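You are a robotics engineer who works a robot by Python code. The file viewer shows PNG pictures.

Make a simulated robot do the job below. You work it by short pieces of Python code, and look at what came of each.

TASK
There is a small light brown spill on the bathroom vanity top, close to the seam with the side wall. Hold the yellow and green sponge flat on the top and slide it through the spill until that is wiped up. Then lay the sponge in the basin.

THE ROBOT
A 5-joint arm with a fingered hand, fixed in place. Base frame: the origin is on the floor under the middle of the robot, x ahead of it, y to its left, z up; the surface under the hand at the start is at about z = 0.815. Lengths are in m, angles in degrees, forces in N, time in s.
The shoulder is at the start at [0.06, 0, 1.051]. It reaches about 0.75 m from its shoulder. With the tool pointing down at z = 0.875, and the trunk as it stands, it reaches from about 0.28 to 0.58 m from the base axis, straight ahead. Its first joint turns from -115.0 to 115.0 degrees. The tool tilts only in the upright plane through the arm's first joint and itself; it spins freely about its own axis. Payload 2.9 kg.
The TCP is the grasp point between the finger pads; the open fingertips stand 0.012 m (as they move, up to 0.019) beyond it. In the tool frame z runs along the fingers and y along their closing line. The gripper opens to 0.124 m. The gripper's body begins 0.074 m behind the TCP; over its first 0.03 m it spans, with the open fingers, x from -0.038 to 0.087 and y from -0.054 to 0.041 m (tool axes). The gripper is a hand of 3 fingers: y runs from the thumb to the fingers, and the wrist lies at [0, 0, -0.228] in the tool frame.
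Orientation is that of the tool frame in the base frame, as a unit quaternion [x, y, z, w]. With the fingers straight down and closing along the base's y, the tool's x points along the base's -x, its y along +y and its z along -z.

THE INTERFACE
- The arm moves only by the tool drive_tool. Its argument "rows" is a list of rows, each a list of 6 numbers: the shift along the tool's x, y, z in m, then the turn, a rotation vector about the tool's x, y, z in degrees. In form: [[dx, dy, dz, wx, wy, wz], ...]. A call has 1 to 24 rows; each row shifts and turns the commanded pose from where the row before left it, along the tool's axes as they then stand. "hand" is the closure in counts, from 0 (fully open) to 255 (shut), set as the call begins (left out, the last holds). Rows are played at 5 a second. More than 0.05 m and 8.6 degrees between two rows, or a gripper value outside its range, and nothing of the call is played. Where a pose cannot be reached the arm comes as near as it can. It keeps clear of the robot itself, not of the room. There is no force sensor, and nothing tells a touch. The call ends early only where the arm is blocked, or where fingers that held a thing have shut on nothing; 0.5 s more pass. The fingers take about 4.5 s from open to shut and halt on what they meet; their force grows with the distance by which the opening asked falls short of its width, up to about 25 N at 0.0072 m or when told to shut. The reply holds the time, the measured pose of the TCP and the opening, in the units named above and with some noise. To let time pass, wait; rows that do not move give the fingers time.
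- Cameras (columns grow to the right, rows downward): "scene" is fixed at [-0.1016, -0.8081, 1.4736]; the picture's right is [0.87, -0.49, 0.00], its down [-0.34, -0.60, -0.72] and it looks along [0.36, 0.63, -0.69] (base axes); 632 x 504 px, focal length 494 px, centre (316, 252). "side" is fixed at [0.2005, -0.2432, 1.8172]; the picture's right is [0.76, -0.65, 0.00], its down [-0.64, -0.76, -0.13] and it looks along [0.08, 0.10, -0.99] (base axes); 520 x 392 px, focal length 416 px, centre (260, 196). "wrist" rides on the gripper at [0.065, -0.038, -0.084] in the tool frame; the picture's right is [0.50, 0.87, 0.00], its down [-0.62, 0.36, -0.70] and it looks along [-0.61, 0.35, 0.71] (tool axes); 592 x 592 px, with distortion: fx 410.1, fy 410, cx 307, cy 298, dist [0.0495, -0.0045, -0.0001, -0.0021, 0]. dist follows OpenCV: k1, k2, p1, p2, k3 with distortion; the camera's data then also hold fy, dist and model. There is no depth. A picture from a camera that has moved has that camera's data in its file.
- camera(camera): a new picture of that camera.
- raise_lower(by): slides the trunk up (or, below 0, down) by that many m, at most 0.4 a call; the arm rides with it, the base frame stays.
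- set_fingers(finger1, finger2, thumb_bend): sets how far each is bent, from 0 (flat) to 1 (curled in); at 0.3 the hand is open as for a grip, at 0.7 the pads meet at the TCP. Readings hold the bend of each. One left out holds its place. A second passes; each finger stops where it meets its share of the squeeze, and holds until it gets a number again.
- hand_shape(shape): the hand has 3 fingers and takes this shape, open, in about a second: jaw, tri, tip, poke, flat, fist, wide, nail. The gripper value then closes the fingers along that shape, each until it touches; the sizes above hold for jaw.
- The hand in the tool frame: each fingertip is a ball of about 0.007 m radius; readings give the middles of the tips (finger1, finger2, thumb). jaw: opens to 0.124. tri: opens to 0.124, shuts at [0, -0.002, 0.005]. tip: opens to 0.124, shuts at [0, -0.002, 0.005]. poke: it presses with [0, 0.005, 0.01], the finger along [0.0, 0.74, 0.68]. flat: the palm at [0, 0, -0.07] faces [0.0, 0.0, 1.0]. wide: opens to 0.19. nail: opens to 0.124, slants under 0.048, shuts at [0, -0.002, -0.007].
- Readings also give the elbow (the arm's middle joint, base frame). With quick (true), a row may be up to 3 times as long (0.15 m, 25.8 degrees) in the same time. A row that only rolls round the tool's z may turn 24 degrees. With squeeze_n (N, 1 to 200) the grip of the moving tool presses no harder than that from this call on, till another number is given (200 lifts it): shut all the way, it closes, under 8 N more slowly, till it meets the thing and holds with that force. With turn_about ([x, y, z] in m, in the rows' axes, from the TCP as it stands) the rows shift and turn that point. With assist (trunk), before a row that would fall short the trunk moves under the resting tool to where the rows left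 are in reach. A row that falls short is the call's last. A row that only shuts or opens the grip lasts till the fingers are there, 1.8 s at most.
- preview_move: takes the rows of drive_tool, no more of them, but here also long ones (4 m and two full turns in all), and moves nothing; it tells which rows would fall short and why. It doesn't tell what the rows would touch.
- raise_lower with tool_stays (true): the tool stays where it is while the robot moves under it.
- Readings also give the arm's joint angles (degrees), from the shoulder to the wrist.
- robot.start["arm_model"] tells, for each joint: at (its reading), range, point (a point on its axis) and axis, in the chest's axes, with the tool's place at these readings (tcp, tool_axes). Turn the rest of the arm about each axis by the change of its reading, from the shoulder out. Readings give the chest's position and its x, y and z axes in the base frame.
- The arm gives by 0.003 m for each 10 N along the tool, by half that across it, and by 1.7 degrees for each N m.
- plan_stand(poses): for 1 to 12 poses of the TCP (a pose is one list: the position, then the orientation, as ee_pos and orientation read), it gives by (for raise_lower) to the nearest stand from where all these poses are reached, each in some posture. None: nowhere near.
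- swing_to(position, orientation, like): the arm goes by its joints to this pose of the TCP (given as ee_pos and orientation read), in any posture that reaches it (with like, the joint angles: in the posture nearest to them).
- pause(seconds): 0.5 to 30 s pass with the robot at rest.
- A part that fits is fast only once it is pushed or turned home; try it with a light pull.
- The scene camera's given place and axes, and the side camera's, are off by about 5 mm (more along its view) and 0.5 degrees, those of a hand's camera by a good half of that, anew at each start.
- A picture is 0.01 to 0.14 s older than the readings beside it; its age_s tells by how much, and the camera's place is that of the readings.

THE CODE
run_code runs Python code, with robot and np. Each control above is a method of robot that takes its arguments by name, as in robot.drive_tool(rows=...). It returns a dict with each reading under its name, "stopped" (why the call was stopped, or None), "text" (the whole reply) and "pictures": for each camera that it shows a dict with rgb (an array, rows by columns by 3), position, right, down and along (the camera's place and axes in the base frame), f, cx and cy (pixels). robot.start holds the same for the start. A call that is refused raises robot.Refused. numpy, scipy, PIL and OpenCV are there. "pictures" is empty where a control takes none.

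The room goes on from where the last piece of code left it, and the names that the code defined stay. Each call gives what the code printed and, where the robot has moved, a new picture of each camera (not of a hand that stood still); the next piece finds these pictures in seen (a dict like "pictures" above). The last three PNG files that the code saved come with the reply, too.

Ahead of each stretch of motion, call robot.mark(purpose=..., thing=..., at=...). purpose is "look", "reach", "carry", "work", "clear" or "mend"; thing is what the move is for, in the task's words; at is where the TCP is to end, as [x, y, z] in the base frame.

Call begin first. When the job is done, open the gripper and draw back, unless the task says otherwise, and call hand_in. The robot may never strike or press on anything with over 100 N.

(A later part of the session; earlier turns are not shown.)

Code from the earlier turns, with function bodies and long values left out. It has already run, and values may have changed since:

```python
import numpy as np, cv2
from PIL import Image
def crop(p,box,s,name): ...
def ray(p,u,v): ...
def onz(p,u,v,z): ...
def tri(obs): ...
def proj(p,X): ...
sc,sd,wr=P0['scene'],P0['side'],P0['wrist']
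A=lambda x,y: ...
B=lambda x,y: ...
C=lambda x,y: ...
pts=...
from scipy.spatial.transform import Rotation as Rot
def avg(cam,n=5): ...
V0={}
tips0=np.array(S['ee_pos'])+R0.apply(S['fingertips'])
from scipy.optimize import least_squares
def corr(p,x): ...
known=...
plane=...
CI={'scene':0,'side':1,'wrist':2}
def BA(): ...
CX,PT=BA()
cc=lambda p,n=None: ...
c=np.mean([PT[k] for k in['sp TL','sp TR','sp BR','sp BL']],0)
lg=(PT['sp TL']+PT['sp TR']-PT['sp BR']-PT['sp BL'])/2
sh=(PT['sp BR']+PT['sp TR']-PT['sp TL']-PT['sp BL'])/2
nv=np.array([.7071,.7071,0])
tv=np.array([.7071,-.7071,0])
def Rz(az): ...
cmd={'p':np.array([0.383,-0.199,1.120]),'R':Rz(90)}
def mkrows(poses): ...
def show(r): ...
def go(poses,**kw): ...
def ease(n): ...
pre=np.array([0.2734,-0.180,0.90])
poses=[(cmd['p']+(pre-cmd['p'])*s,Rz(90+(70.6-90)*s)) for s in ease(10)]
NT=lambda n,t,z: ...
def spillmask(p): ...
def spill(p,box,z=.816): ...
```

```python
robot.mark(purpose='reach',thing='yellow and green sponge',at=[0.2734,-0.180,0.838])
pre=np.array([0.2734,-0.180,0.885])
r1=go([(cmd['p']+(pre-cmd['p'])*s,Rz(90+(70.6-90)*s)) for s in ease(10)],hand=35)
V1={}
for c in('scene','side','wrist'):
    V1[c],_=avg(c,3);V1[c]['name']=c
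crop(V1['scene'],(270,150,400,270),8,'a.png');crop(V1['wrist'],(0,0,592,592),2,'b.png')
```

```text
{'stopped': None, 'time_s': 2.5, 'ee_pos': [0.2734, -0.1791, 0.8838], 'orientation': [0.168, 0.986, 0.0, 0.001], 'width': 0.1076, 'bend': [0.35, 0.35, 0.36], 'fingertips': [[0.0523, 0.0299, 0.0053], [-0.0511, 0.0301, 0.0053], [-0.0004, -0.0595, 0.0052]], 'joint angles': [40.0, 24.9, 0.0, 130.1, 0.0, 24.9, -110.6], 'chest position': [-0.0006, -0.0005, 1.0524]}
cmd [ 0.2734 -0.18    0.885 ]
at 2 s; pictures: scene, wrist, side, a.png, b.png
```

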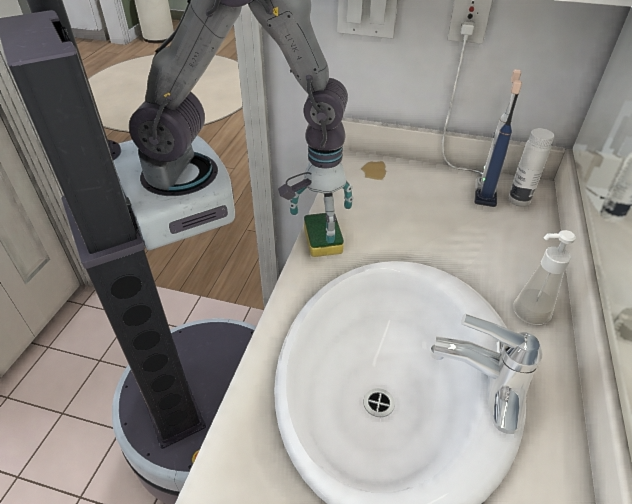

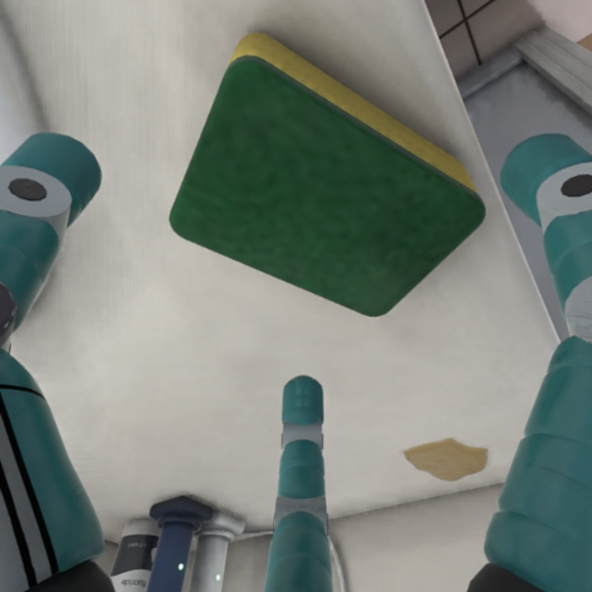

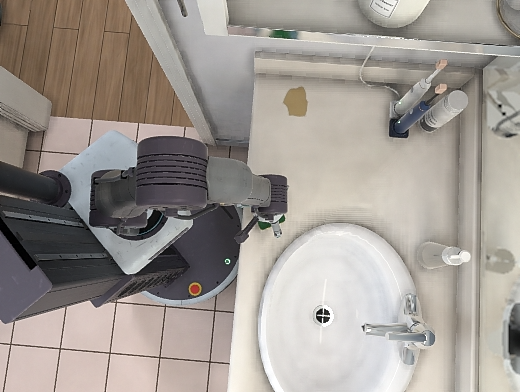

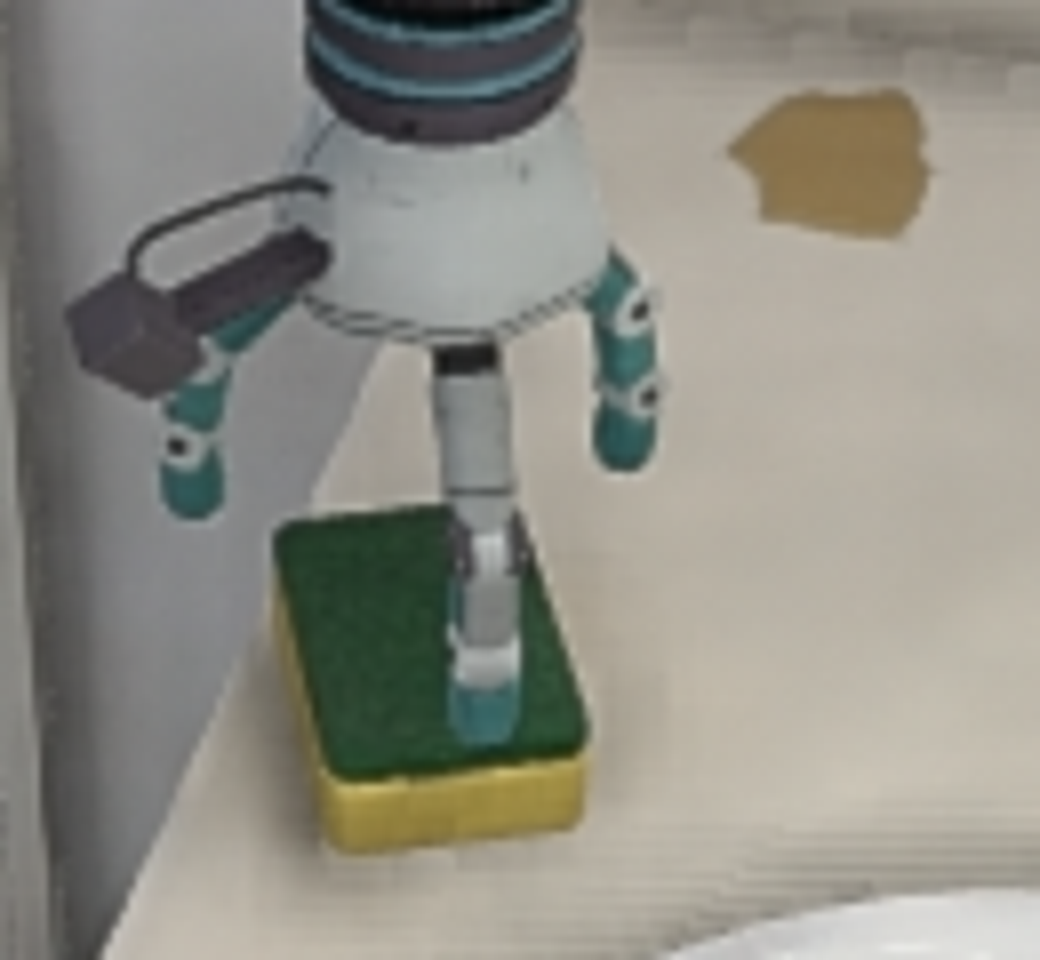

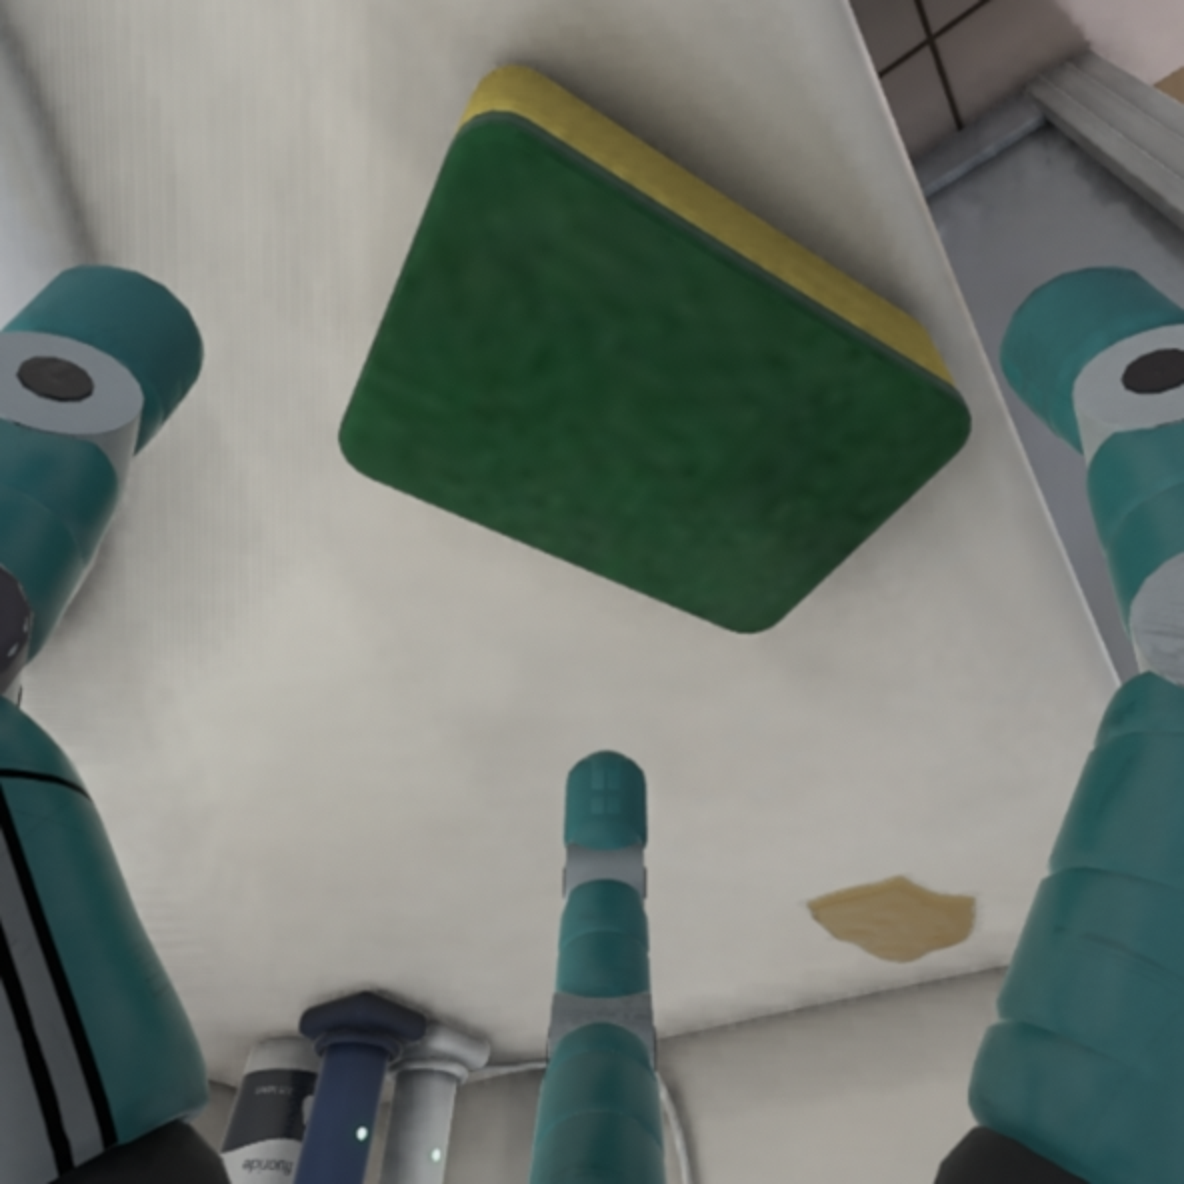

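```python
w1=V1['wrist']
D=lambda x,y:(w1,x/2-.5,y/2-.5)
def isect(a,b,c,d):
    h=lambda p:np.r_[p,1.]; x=np.cross(np.cross(h(a),h(b)),np.cross(h(c),h(d))); return x[:2]/x[2]
eL=((535,125),(945,384));eT=((962,449),(780,622));eR=((720,627),(362,473));eB=((342,422),(455,142))
pts['sp TL'].append(D(*isect(*eL,*eT)));pts['sp TR'].append(D(*isect(*eR,*eT)));pts['sp BR'].append(D(*isect(*eR,*eB)));pts['sp BL'].append(D(*isect(*eL,*eB)))
pts['spill left'].append(D(975,897));pts['spill bl'].append(D(901,875));pts['spill br'].append(D(807,904));pts['spill top right'].append(D(905,962))
tips1=np.array(r1['ee_pos'])+Rot.from_quat(r1['orientation']).apply(r1['fingertips'])
for (x,y),X in zip([(193,493),(624,445),(484,716)],tips1): known.append((sc,270+x/8-.5,150+y/8-.5,X,.8))
known.append((w1,302.5,394,tips1[1],3))
print(proj(cc(w1),tips1),proj(cc(sc),tips1),known[-4][1:3],known[-3][1:3],known[-2][1:3])
CX,PT=BA()
c=np.mean([PT[k] for k in['sp TL','sp TR','sp BR','sp BL']],0)
lg=(PT['sp TL']+PT['sp TR']-PT['sp BR']-PT['sp BL'])/2; sh=(PT['sp BR']+PT['sp TR']-PT['sp TL']-PT['sp BL'])/2
print(c,np.linalg.norm(lg),np.degrees(np.arctan2(lg[1],lg[0])),np.linalg.norm(sh),np.degrees(np.arctan2(sh[1],sh[0])))
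for k in['sp TL','sp TR','sp BR','sp BL']: print(k,Rz(70.6).inv().apply(PT[k]-r1['ee_pos']))
```

```text
[[536.2372 165.4238]
 [306.1855 388.9676]
 [ 70.2914 169.7168]] [[294.4597 211.5298]
 [346.5565 205.7397]
 [330.1606 238.6248]] (293.625, 211.125) (347.5, 205.125) (330.0, 239.0)
cost 13.353273093209218 62 z [0.8148 0.8443] [0.0013 0.0014]
[[ 0.0017 -0.0064  0.0003  0.0051 -0.0014 -0.0044]
 [ 0.0014 -0.0014 -0.0014 -0.001  -0.0047  0.0018]
 [ 0.0025 -0.0033  0.0035 -0.0017 -0.0008 -0.0027]]
spill left [0.4814 0.0056 0.8148] [0.0016 0.0012 0.0014]
spill top right [0.5458 0.0056 0.8149] [0.0018 0.0013 0.0014]
spill bl [ 0.4706 -0.03    0.8148] [0.0016 0.0011 0.0013]
spill br [ 0.5011 -0.0562  0.8148] [0.0017 0.0012 0.0013]
seam corner [0.4783 0.1071 0.8148] [0.0017 0.0016 0.0014]
splash top front [0.4785 0.1109 0.893 ] [0.0021 0.0032 0.0031]
sp TL [ 0.2618 -0.1149  0.8443] [0.0011 0.0012 0.0014]
sp TR [ 0.3234 -0.1368  0.8445] [0.0015 0.001  0.0014]
sp BR [ 0.2913 -0.2259  0.8443] [0.0013 0.0008 0.0014]
sp BL [ 0.23   -0.2039  0.8441] [0.0012 0.0008 0.0014]
drain [ 0.2143 -0.4735  0.7027] [0.0024 0.0021 0.0051]
[ 0.2766 -0.1704  0.8443] 0.09459689106089966 70.24913332121602 0.06527668164798966 -19.66131546081292
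sp TL [0.0323 0.0567 0.0395]
sp TR [-0.0331  0.0565  0.0393]
sp BR [-0.0324 -0.0382  0.0395]
sp BL [ 0.0327 -0.0378  0.0397]
at 2 s; pictures: none, as the robot has not moved
```

```python
g=np.array([0.2735,-0.1797,0.835])
robot.mark(purpose='reach',thing='yellow and green sponge',at=list(map(float,g)))
r2=go([(cmd['p']+(g-cmd['p'])*s,Rz(70.6-.3*s)) for s in ease(5)])
r3=go([(g,Rz(70.3))]*3,hand=120,squeeze_n=20)
V2={}
for c in('scene','wrist'):
    V2[c],_=avg(c,3);V2[c]['name']=c
crop(V2['scene'],(270,170,400,280),8,'a.png');crop(V2['wrist'],(0,0,592,592),2,'b.png')
```

```text
{'stopped': None, 'time_s': 3.8, 'ee_pos': [0.274, -0.1786, 0.8341], 'orientation': [0.168, 0.986, 0.0, 0.0], 'width': 0.1076, 'bend': [0.35, 0.35, 0.36], 'fingertips': [[0.0523, 0.0299, 0.0053], [-0.0511, 0.0301, 0.0053], [-0.0004, -0.0595, 0.0052]], 'joint angles': [40.0, 34.6, 0.0, 131.9, 0.0, 13.5, -110.6], 'chest position': [-0.0003, -0.0007, 1.0524]}
cmd [ 0.2735 -0.1797  0.835 ]
{'stopped': None, 'time_s': 5.7, 'ee_pos': [0.2739, -0.1786, 0.8344], 'orientation': [0.168, 0.986, 0.0, 0.001], 'width': 0.0462, 'bend': [0.57, 0.57, 0.53], 'fingertips': [[0.0244, 0.014, 0.0045], [-0.0239, 0.0141, 0.0048], [-0.0005, -0.0333, 0.0054]], 'joint angles': [40.0, 34.5, 0.0, 131.9, 0.0, 13.5, -110.6], 'chest position': [-0.0004, -0.0006, 1.0524]}
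cmd [ 0.2735 -0.1797  0.835 ]
at 6 s; pictures: scene, wrist, side, a.png, b.png
```

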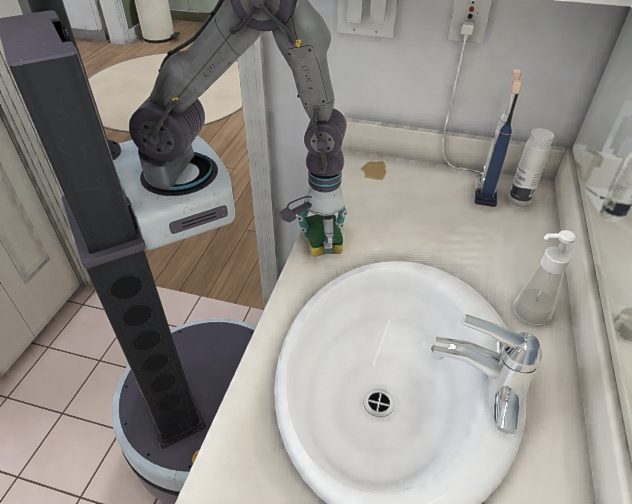

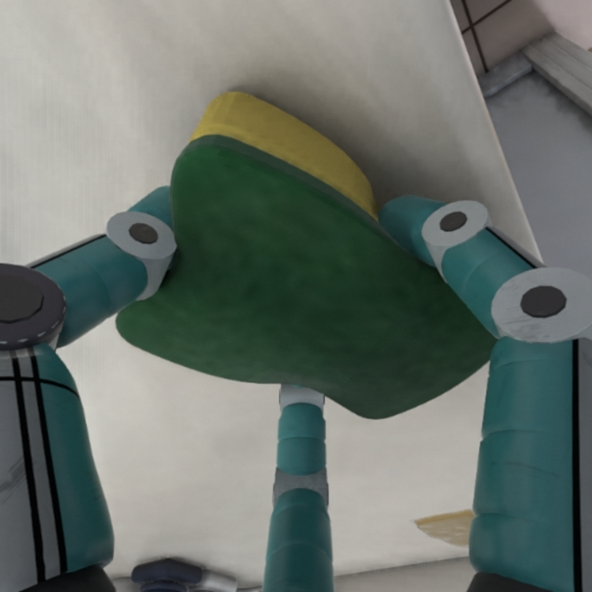

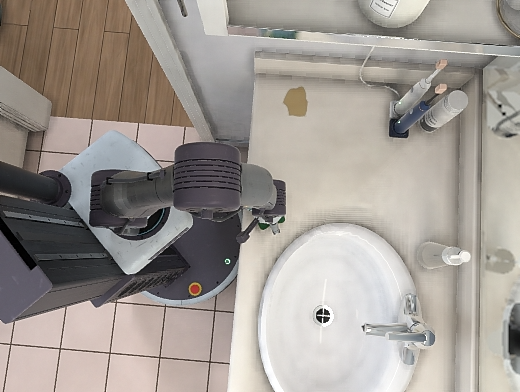

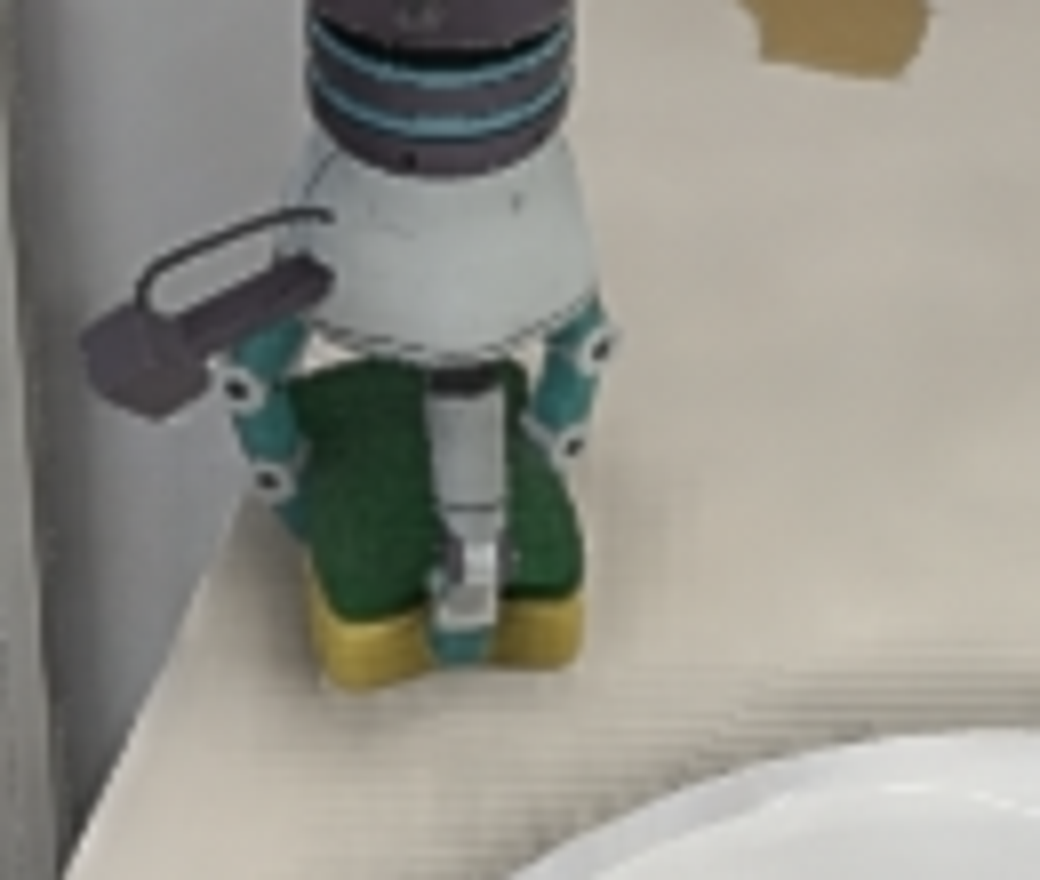

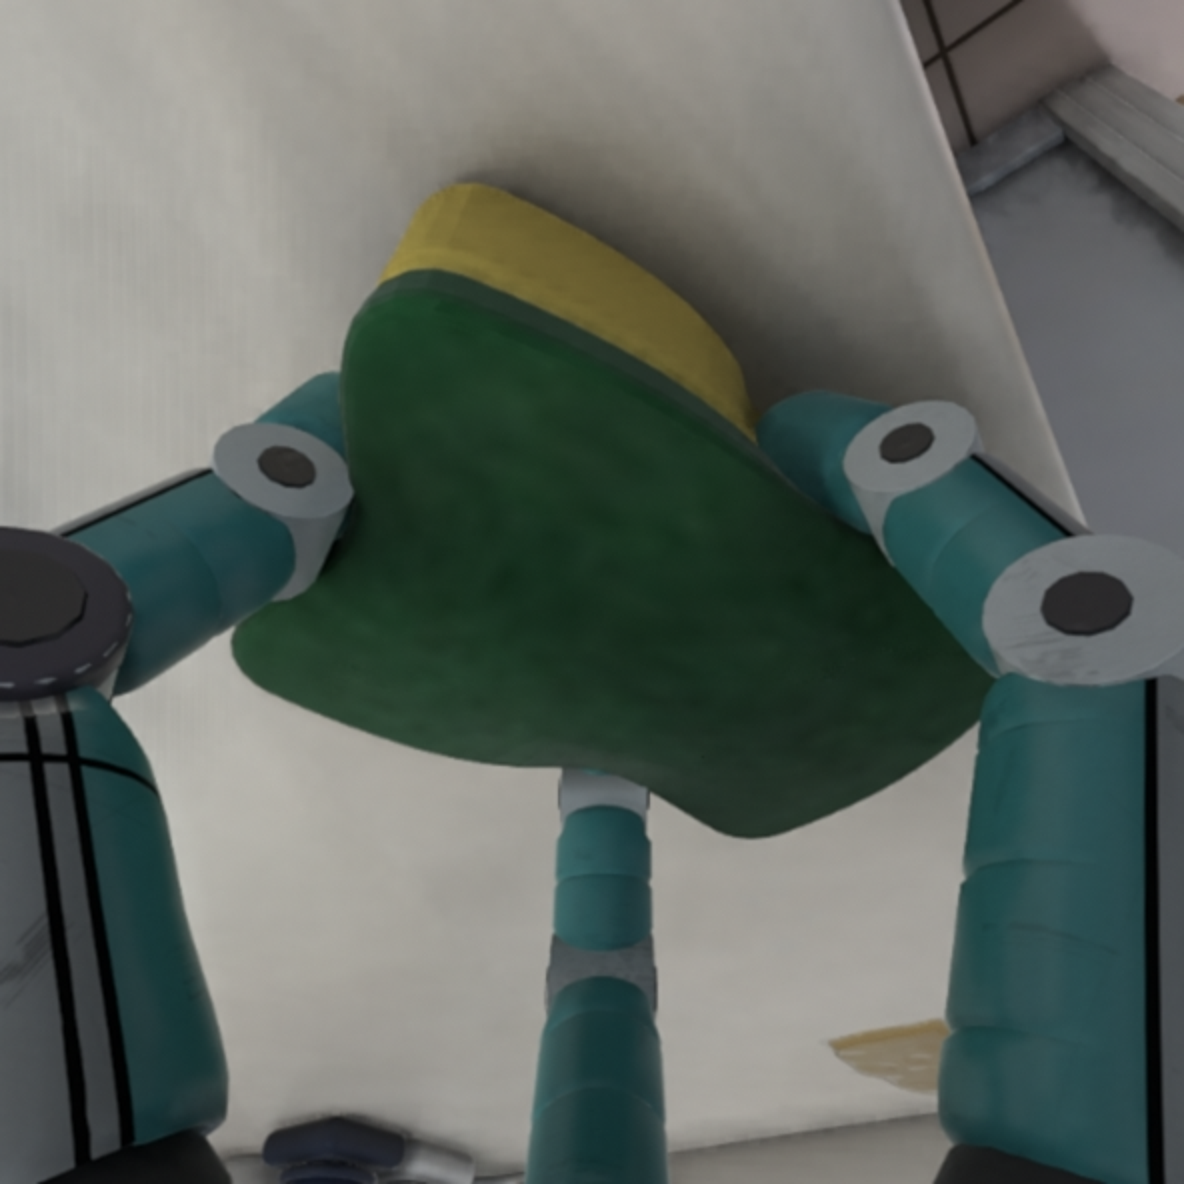

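```python
def overlay(p,box,s,name,polys):
    im=Image.fromarray(np.asarray(p['rgb']).astype(np.uint8)).crop(box)
    a=np.array(im.resize((im.width*s,im.height*s),Image.BICUBIC))
    for P,col in polys:
        q=(proj(cc(p),np.array(P))-box[:2]+.5)*s
        cv2.polylines(a,[q.round().astype(np.int32)],True,col,1)
    Image.fromarray(a).save(name)
top=np.array([PT[k] for k in['sp TL','sp TR','sp BR','sp BL']]);bot=top.copy();bot[:,2]=.815
overlay(V2['wrist'],(0,0,592,592),2,'a.png',[(top,(255,0,0)),(bot,(0,0,255))])
overlay(V2['scene'],(285,190,365,270),12,'b.png',[(top,(255,0,0)),(bot,(0,0,255))])
```

```text
at 6 s; pictures: a.png, b.png
```

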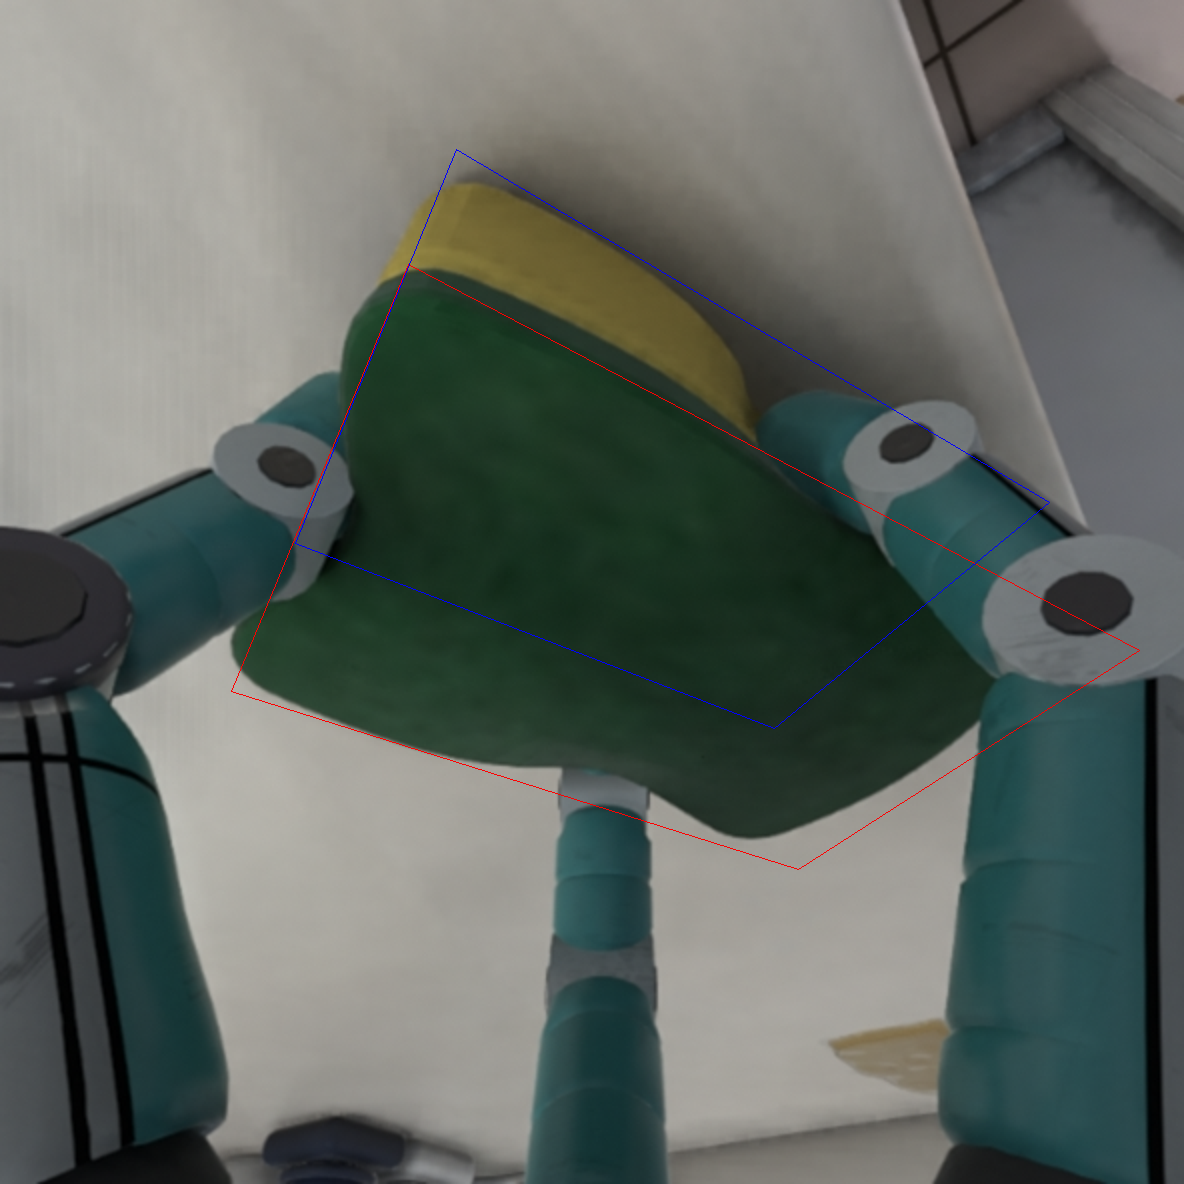

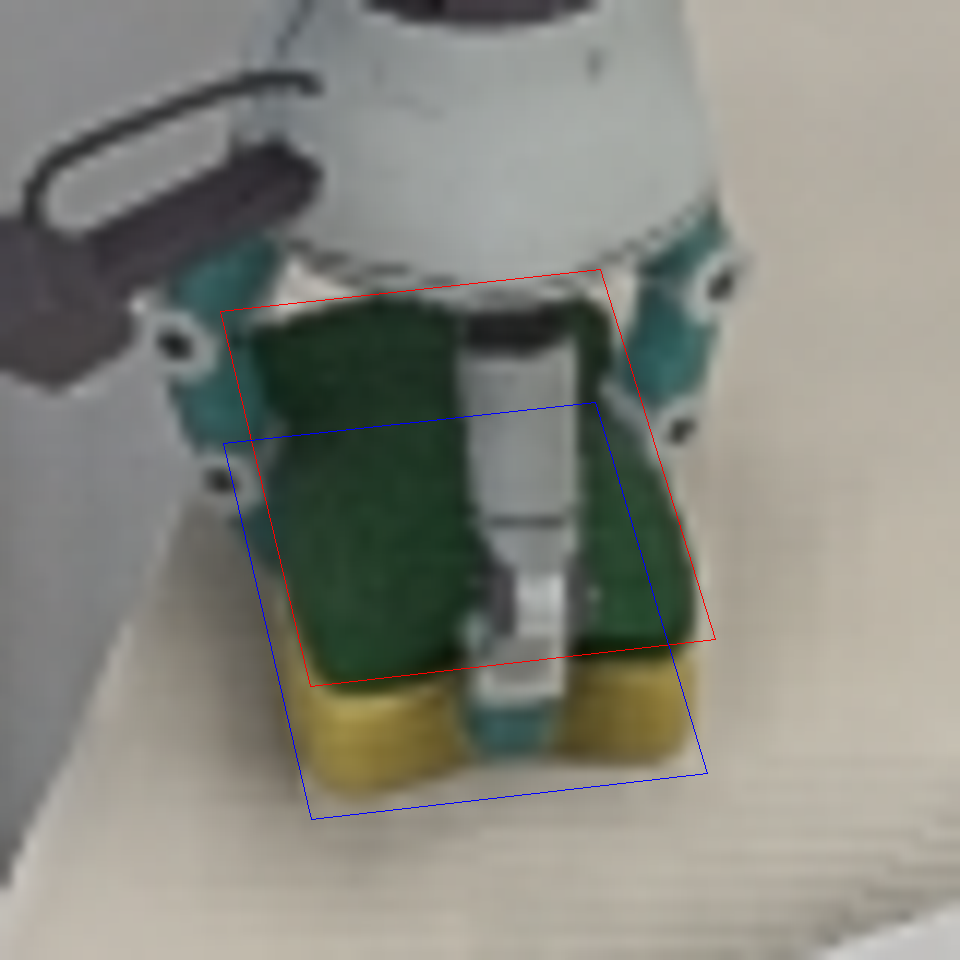

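```python
def nz(o1,o2):
    (a,da),(b,db)=ray(cc(o1[0]),*o1[1:]),ray(cc(o2[0]),*o2[1:])
    M=np.array([[da@nv,-db@nv],[da[2],-db[2]]]);s=np.linalg.solve(M,[(b-a)@nv,(b-a)[2]]);X=a+s[0]*da;return X@nv,X[2]
print('cabinet lower edge n,z',nz((sc,600,3),(sd,450,52)))
def onn(p,u,v,n):
    o,d=ray(cc(p),u,v);X=o+d*(n-o@nv)/(d@nv);return X@tv,X[2]
for uv in[(338,33),(395,38),(467,30),(448,130)]: print(uv,onn(sc,*uv,.425))
def carry_path(p0,p1,a0,a1,h,n):
    out=[]
    for i in range(1,n+1):
        u=i/n; w=np.clip((u-.08)/.80,0,1); s=w*w*(3-2*w)
        b=min(1,u/.22,(1-u)/.3); b=b*b*(3-2*b)
        out.append((p0+(p1-p0)*s+[0,0,h*b],Rz(a0+(a1-a0)*s)))
    return out
st=NT(.345,.302,.834)
cp=carry_path(cmd['p'],st,70.3,45,.035,18)
print(np.array(mkrows(cp)));print(robot.preview_move(rows=mkrows(cp))['text'])
```

```text
cabinet lower edge n,z (np.float64(0.28747505375840526), np.float64(1.2291446686704388))
(338, 33) (np.float64(0.2527368709164537), np.float64(1.0922040737766796))
(395, 38) (np.float64(0.3753835683939147), np.float64(1.0939977751041638))
(467, 30) (np.float64(0.5165282511147975), np.float64(1.123680274992989))
(448, 130) (np.float64(0.5198810137223949), np.float64(0.9015760221121415))
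[[ 0.      0.     -0.0056  0.      0.      0.    ]
 [-0.0005  0.0011 -0.0122  0.      0.      0.1118]
 [-0.0029  0.0073 -0.012   0.      0.      0.7146]
 [-0.005   0.0133 -0.0051  0.      0.      1.2881]
 [-0.0065  0.0183  0.0001  0.      0.      1.7598]
 [-0.0071  0.0224  0.0001  0.      0.      2.1299]
 [-0.0071  0.0255  0.0001  0.      0.      2.3984]
 [-0.0064  0.0276  0.0001  0.      0.      2.5651]
 [-0.0053  0.0285  0.0001  0.      0.      2.6302]
 [-0.0039  0.0284  0.0001  0.      0.      2.5936]
 [-0.0025  0.027   0.0001  0.      0.      2.4553]
 [-0.0012  0.0244  0.0001  0.      0.      2.2153]
 [-0.0002  0.0207  0.0006  0.      0.      1.8737]
 [ 0.0003  0.0158  0.0053  0.      0.      1.4304]
 [ 0.0005  0.0098  0.0088  0.      0.      0.8854]
 [ 0.0002  0.0027  0.0096  0.      0.      0.2482]
 [ 0.      0.      0.0077  0.      0.      0.    ]
 [ 0.      0.      0.0032  0.      0.      0.    ]]
every row is in reach
fingertips at the last pose, as now bent (base frame): [[0.45, 0.059, 0.827], [0.487, 0.022, 0.827], [0.433, 0.006, 0.827]]
at 6 s; pictures: scene, wrist, side
```

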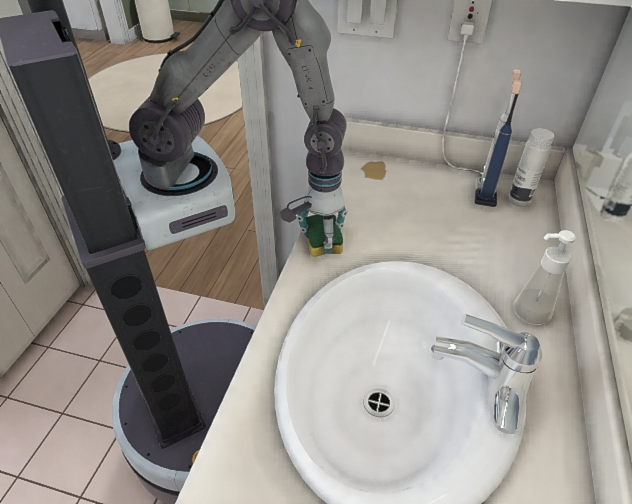

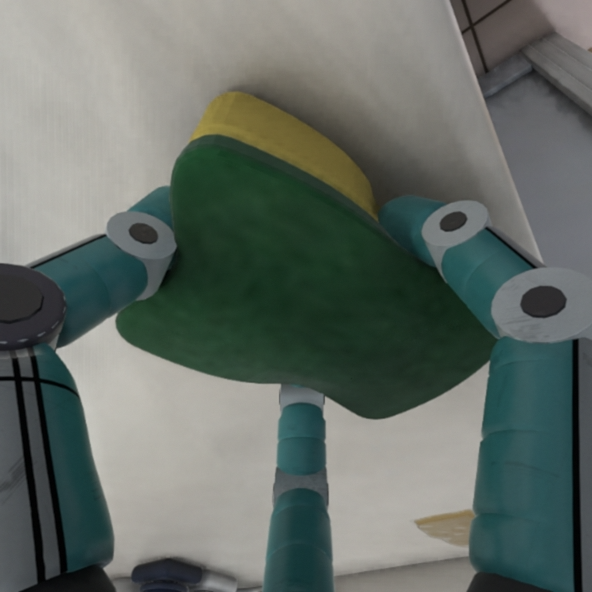

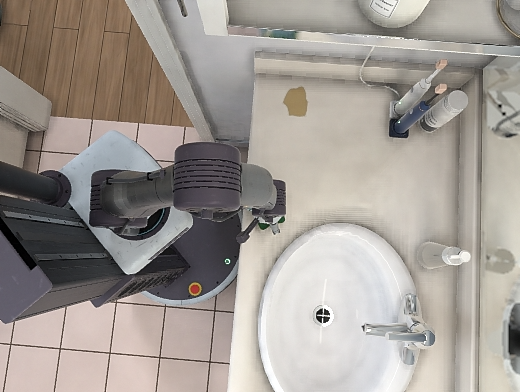

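```python
V2['side'],_=avg('side',3);V2['side']['name']='side'
crop(V2['side'],(160,0,520,160),4,'a.png');crop(V2['scene'],(300,0,632,110),4,'b.png');crop(V2['scene'],(120,0,400,260),4,'c.png')
print(r3['elbow'])
```

```text
[0.2073, -0.1238, 1.2775]
at 6 s; pictures: a.png, b.png, c.png
```

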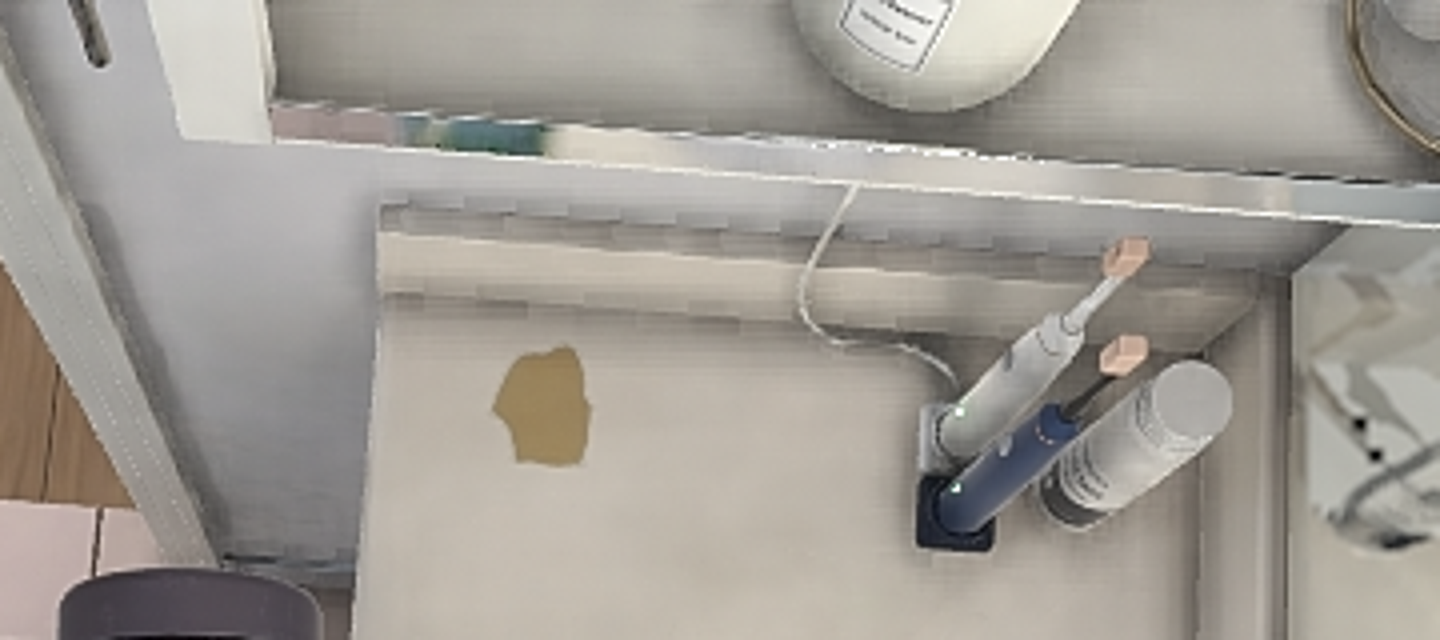

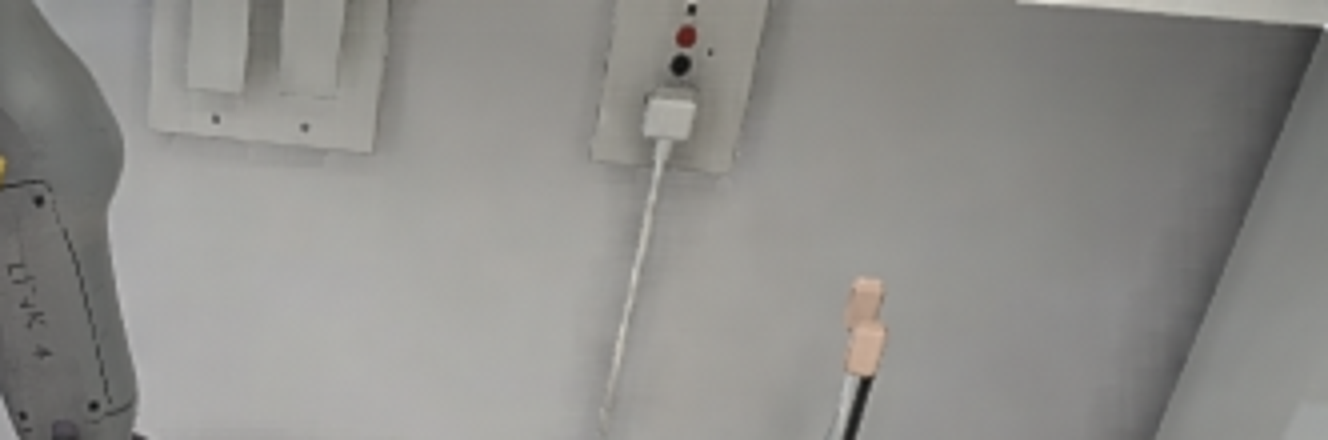

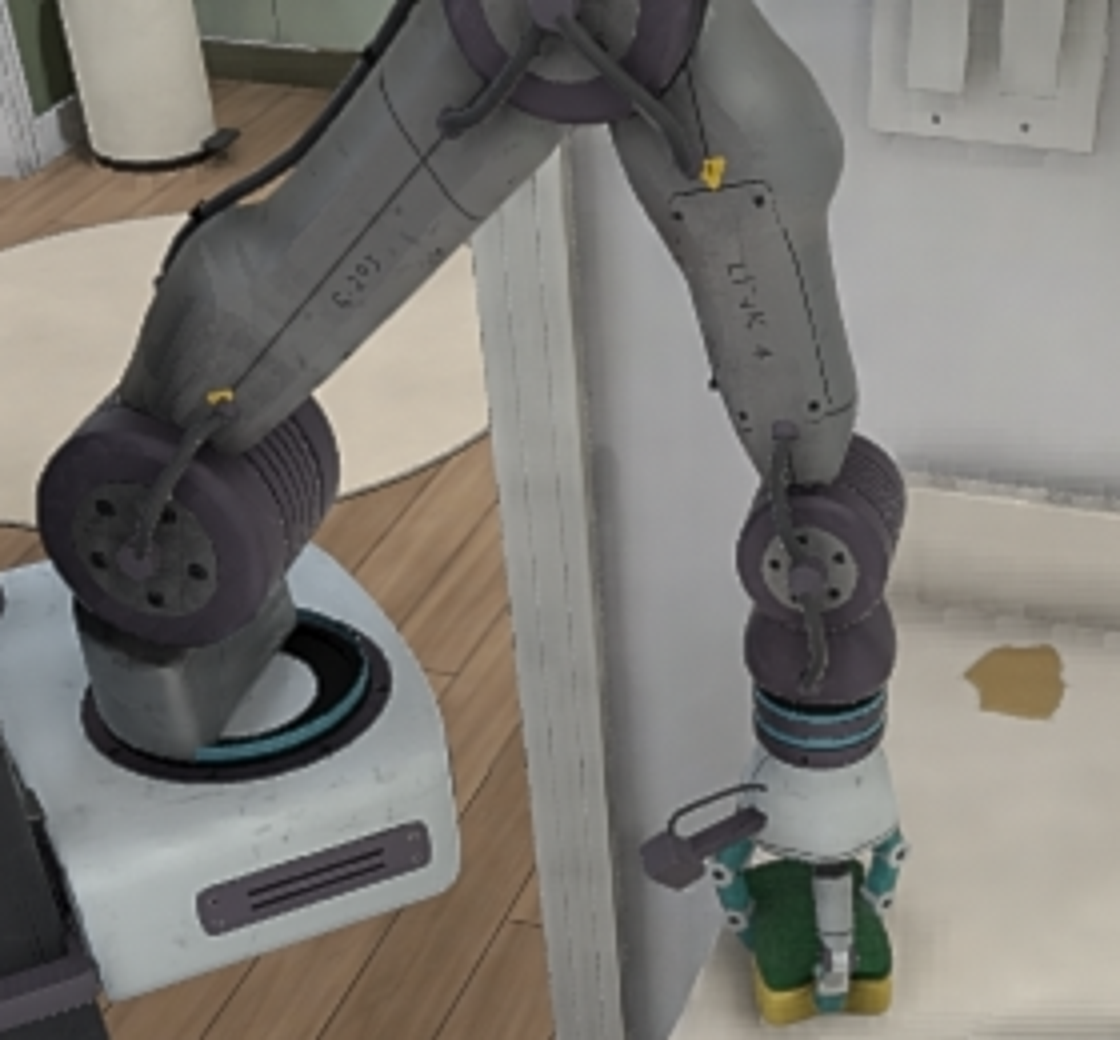

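```python
for a in[(sc,556,.3),(sc,630,6.)]:
    for b in[(sd,205.5,34.3),(sd,374,45.5),(sd,519,56.5)]: print(nz(a,b))
cn,cz=nz((sc,630,6.),(sd,374,45.5));ct=onn(sd,205,34.3,cn)[0];print(cn,ct,cz)
for n in(.3,.35,.4,.43):print('dark thing',n,onn(sd,184,16,n))
print('door frame',onn(sd,214,141,.42),onn(sc,276,280,.42),onn(sc,262,40,.42))
def arm(p,sz=1.0524):
    sh=np.array([.0596,-.0006,sz]);w=p+[0,0,.228];v=w-sh;h=np.r_[v[:2],0];dh=np.linalg.norm(h);h/=dh;d=np.linalg.norm(v)
    L1,L2=.2956,.2286;a=np.arctan2(v[2],dh)+np.arccos((L1**2+d*d-L2**2)/(2*L1*d));z=np.array([0,0,1.])
    e=sh+L1*(np.cos(a)*h+np.sin(a)*z);f=w-e;b=np.arctan2(f[2],f@h)+np.radians(16.2)
    return e,e+.0795*(np.cos(b)*h+np.sin(b)*z),w
def clear(p,sz=1.0524):
    e,k,w=arm(p,sz);dist=lambda X:np.linalg.norm(np.maximum(0,[cn-X@nv,ct-X@tv,cz-X[2]]))
    return round(dist(e)-.065,4),round(min(dist(e+(k-e)*s)-.042 for s in np.linspace(0,1,10)),4),round(min(dist(k+(w-k)*s)-(.042-.008*s) for s in np.linspace(0,1,20)),4)
print(arm(np.array(r3['ee_pos']))[0])
for t in(.30,.32,.34,.37,.40,.435):
    print(t,[clear(NT(.345,t,z)) for z in(.832,.85,.87)])
```

```text
(np.float64(0.28759543450102754), np.float64(1.227767088883407))
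(np.float64(0.2899547701580026), np.float64(1.2271293148982374))
(np.float64(0.289438317161595), np.float64(1.2272689221155055))
(np.float64(0.2872199516651347), np.float64(1.2284683439014183))
(np.float64(0.2895755252462261), np.float64(1.2278331133292784))
(np.float64(0.28905989697700624), np.float64(1.2279721634710772))
0.2895755252462261 0.20225922887394354 1.2278331133292784
dark thing 0.3 (np.float64(0.17439160841962215), np.float64(1.252733133045783))
dark thing 0.35 (np.float64(0.15301226943542107), np.float64(1.1666705562609732))
dark thing 0.4 (np.float64(0.13163293045121993), np.float64(1.0806079794761632))
dark thing 0.43 (np.float64(0.11880532706069927), np.float64(1.0289704334052772))
door frame (np.float64(0.07180220562370754), np.float64(0.08010212164945107)) (np.float64(0.0679949553712335), np.float64(0.27419841563009095)) (np.float64(0.0793226471998893), np.float64(1.0617829547867266))
[ 0.2092 -0.1249  1.275 ]
0.3 [(np.float64(0.0002), np.float64(-0.0006), np.float64(0.0023)), (np.float64(0.0066), np.float64(-0.0085), np.float64(-0.0085)), (np.float64(0.0139), np.float64(-0.0156), np.float64(-0.0156))]
0.32 [(np.float64(0.0027), np.float64(0.0049), np.float64(0.0072)), (np.float64(0.0072), np.float64(-0.0036), np.float64(-0.0036)), (np.float64(0.0131), np.float64(-0.0117), np.float64(-0.0117))]
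0.34 [(np.float64(0.0063), np.float64(0.011), np.float64(0.0127)), (np.float64(0.0089), np.float64(0.0019), np.float64(0.0019)), (np.float64(0.0135), np.float64(-0.0072), np.float64(-0.0072))]
0.37 [(np.float64(0.0143), np.float64(0.0218), np.float64(0.0226)), (np.float64(0.014), np.float64(0.0115), np.float64(0.0115)), (np.float64(0.0155), np.float64(0.0014), np.float64(0.0014))]
0.4 [(np.float64(0.0266), np.float64(0.0349), np.float64(0.035)), (np.float64(0.0236), np.float64(0.0237), np.float64(0.0237)), (np.float64(0.022), np.float64(0.0128), np.float64(0.0128))]
0.435 [(np.float64(0.0502), np.float64(0.0551), np.float64(0.0551)), (np.float64(0.0446), np.float64(0.0437), np.float64(0.0437)), (np.float64(0.0399), np.float64(0.0324), np.float64(0.0324))]
at 6 s; pictures: none, as the robot has not moved
```

```python
for dz in(.07,.09,.11):
    print(dz)
    for t in(.30,.33,.37,.435):
        print(' ',t,[tuple(map(float,clear(NT(.345,t,z),1.0524-dz))) for z in(.832,.86)],round(np.linalg.norm(NT(.345,t,.832+.228)-[.0596,0,1.0524-dz]),4))
for uv in[(195,222),(190,190),(130,274)]:
    for z in(.86,.95):
        X=onz(cc(sd),*uv,z);print(X,X@tv)
```

```text
0.07
  0.3 [(0.0333, 0.0277, 0.0277), (0.0395, 0.0166, 0.0166)] 0.4053
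  0.33 [(0.0355, 0.0349, 0.0349), (0.0377, 0.0228, 0.0228)] 0.425
  0.37 [(0.0464, 0.0475, 0.0475), (0.0445, 0.0343, 0.0343)] 0.453
  0.435 [(0.0865, 0.0817, 0.0817), (0.0822, 0.0693, 0.0693)] 0.5021
0.09
  0.3 [(0.045, 0.0365, 0.0365), (0.05, 0.0261, 0.0261)] 0.4096
  0.33 [(0.0467, 0.0436, 0.0436), (0.0483, 0.0321, 0.0321)] 0.4291
  0.37 [(0.0576, 0.0561, 0.0561), (0.0556, 0.0437, 0.0437)] 0.4569
  0.435 [(0.1001, 0.0917, 0.0917), (0.0979, 0.0812, 0.0812)] 0.5055
0.11
  0.3 [(0.0574, 0.0459, 0.0459), (0.0614, 0.036, 0.036)] 0.4148
  0.33 [(0.0589, 0.0528, 0.0528), (0.0599, 0.042, 0.042)] 0.4341
  0.37 [(0.0698, 0.0654, 0.0654), (0.0678, 0.0538, 0.0538)] 0.4616
  0.435 [(0.1155, 0.1031, 0.1031), (0.117, 0.0957, 0.0948)] 0.5098
[ 0.1269 -0.0929  0.86  ] 0.15542764705650627
[ 0.134 -0.107  0.95 ] 0.17040743317777968
[ 0.1652 -0.0275  0.86  ] 0.13623445186934519
[ 0.1687 -0.0477  0.95  ] 0.15301584039357768
[-0.0605 -0.0888  0.86  ] 0.019973442975065217
[-0.0359 -0.1033  0.95  ] 0.047667871821760174
at 6 s; pictures: none, as the robot has not moved
```

```python
st=NT(.345,.304,.834)
robot.mark(purpose='carry',thing='yellow and green sponge',at=list(map(float,st)))
r4=robot.raise_lower(by=-0.09,tool_stays=True);show(r4)
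cp=carry_path(cmd['p'],st,70.3,45,.025,16)
print(robot.preview_move(rows=mkrows(cp))['text']);print(robot.preview_move(rows=[[0]*6])['text'])
print([min(map(float,clear(p,r4['chest position'][2]))) for p,_ in cp])
```

```text
{'stopped': None, 'time_s': 8.0, 'ee_pos': [0.2733, -0.1789, 0.835], 'orientation': [0.168, 0.986, 0.0, 0.001], 'width': 0.0524, 'bend': [0.53, 0.53, 0.51], 'fingertips': [[0.0271, 0.0164, 0.0058], [-0.0282, 0.0155, 0.006], [-0.0001, -0.0366, 0.005]], 'joint angles': [40.0, 18.2, 0.0, 127.3, 0.0, 34.5, -110.6], 'chest position': [-0.0007, 0.0007, 0.9619]}
cmd [ 0.2735 -0.1797  0.835 ]
every row is in reach
fingertips at the last pose, as now bent (base frame): [[0.45, 0.061, 0.827], [0.49, 0.021, 0.827], [0.433, 0.003, 0.828]]
every row is in reach
fingertips at the last pose, as now bent (base frame): [[0.252, -0.155, 0.828], [0.305, -0.174, 0.828], [0.261, -0.214, 0.829]]
[0.1757, 0.1765, 0.174, 0.1672, 0.1546, 0.1351, 0.1135, 0.0918, 0.0717, 0.0547, 0.0417, 0.0335, 0.0311, 0.0329, 0.0355, 0.0367]
at 8 s; pictures: scene, wrist, side
```

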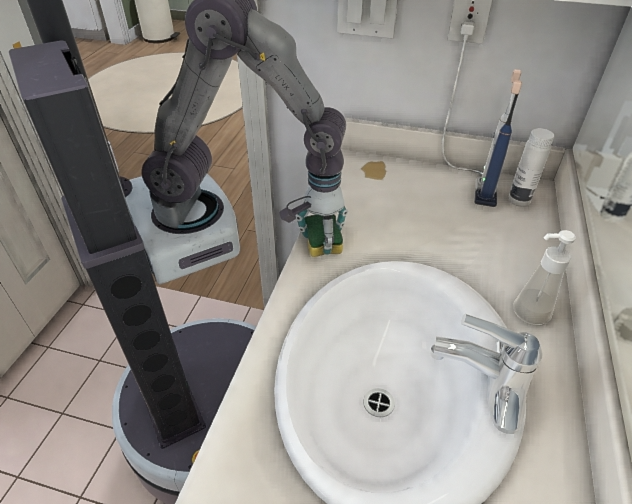

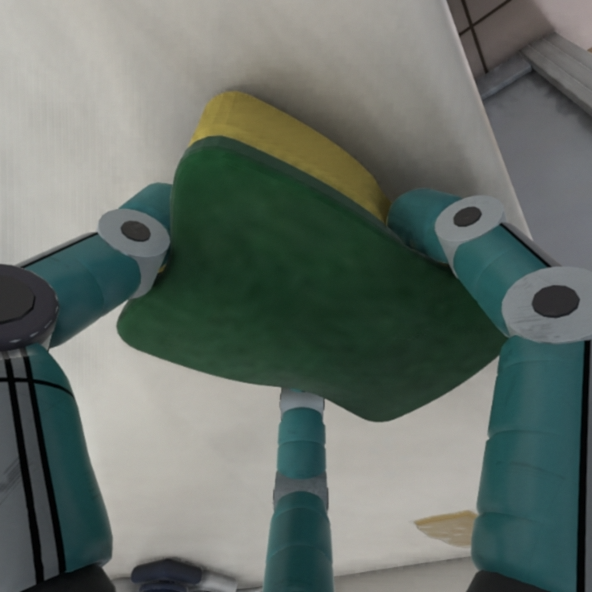

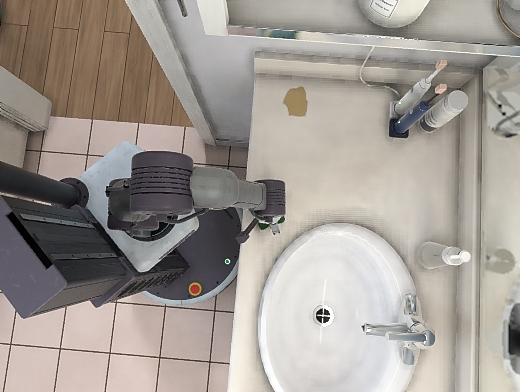

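```python
r5=go(cp)
def look(n=3):
    V={}
    for c in('scene','side','wrist'):
        V[c],_=avg(c,n);V[c]['name']=c
    return V
def spbox(r):
    R=Rot.from_quat(r['orientation']);p=np.array(r['ee_pos'])
    f=lambda z:p+R.apply([[.0325,.0565,z],[-.0325,.0565,z],[-.0325,-.0385,z],[.0325,-.0385,z]])
    return [(f(-.0100),(255,0,0)),(f(.0194),(0,0,255))]
V5=look()
overlay(V5['wrist'],(0,0,592,592),2,'a.png',spbox(r5));overlay(V5['scene'],(310,90,430,200),9,'b.png',spbox(r5))
```

```text
{'stopped': None, 'time_s': 11.7, 'ee_pos': [0.4592, 0.0312, 0.8328], 'orientation': [0.381, 0.925, -0.001, 0.0], 'width': 0.0524, 'bend': [0.53, 0.53, 0.51], 'fingertips': [[0.0271, 0.0164, 0.0058], [-0.0282, 0.0155, 0.006], [-0.0001, -0.0366, 0.005]], 'joint angles': [-4.2, 36.9, 0.0, 91.7, 0.0, 51.5, -41.0], 'chest position': [0.0016, 0.0008, 0.9618]}
cmd [0.4589 0.029  0.834 ]
at 12 s; pictures: scene, wrist, side, a.png, b.png
```

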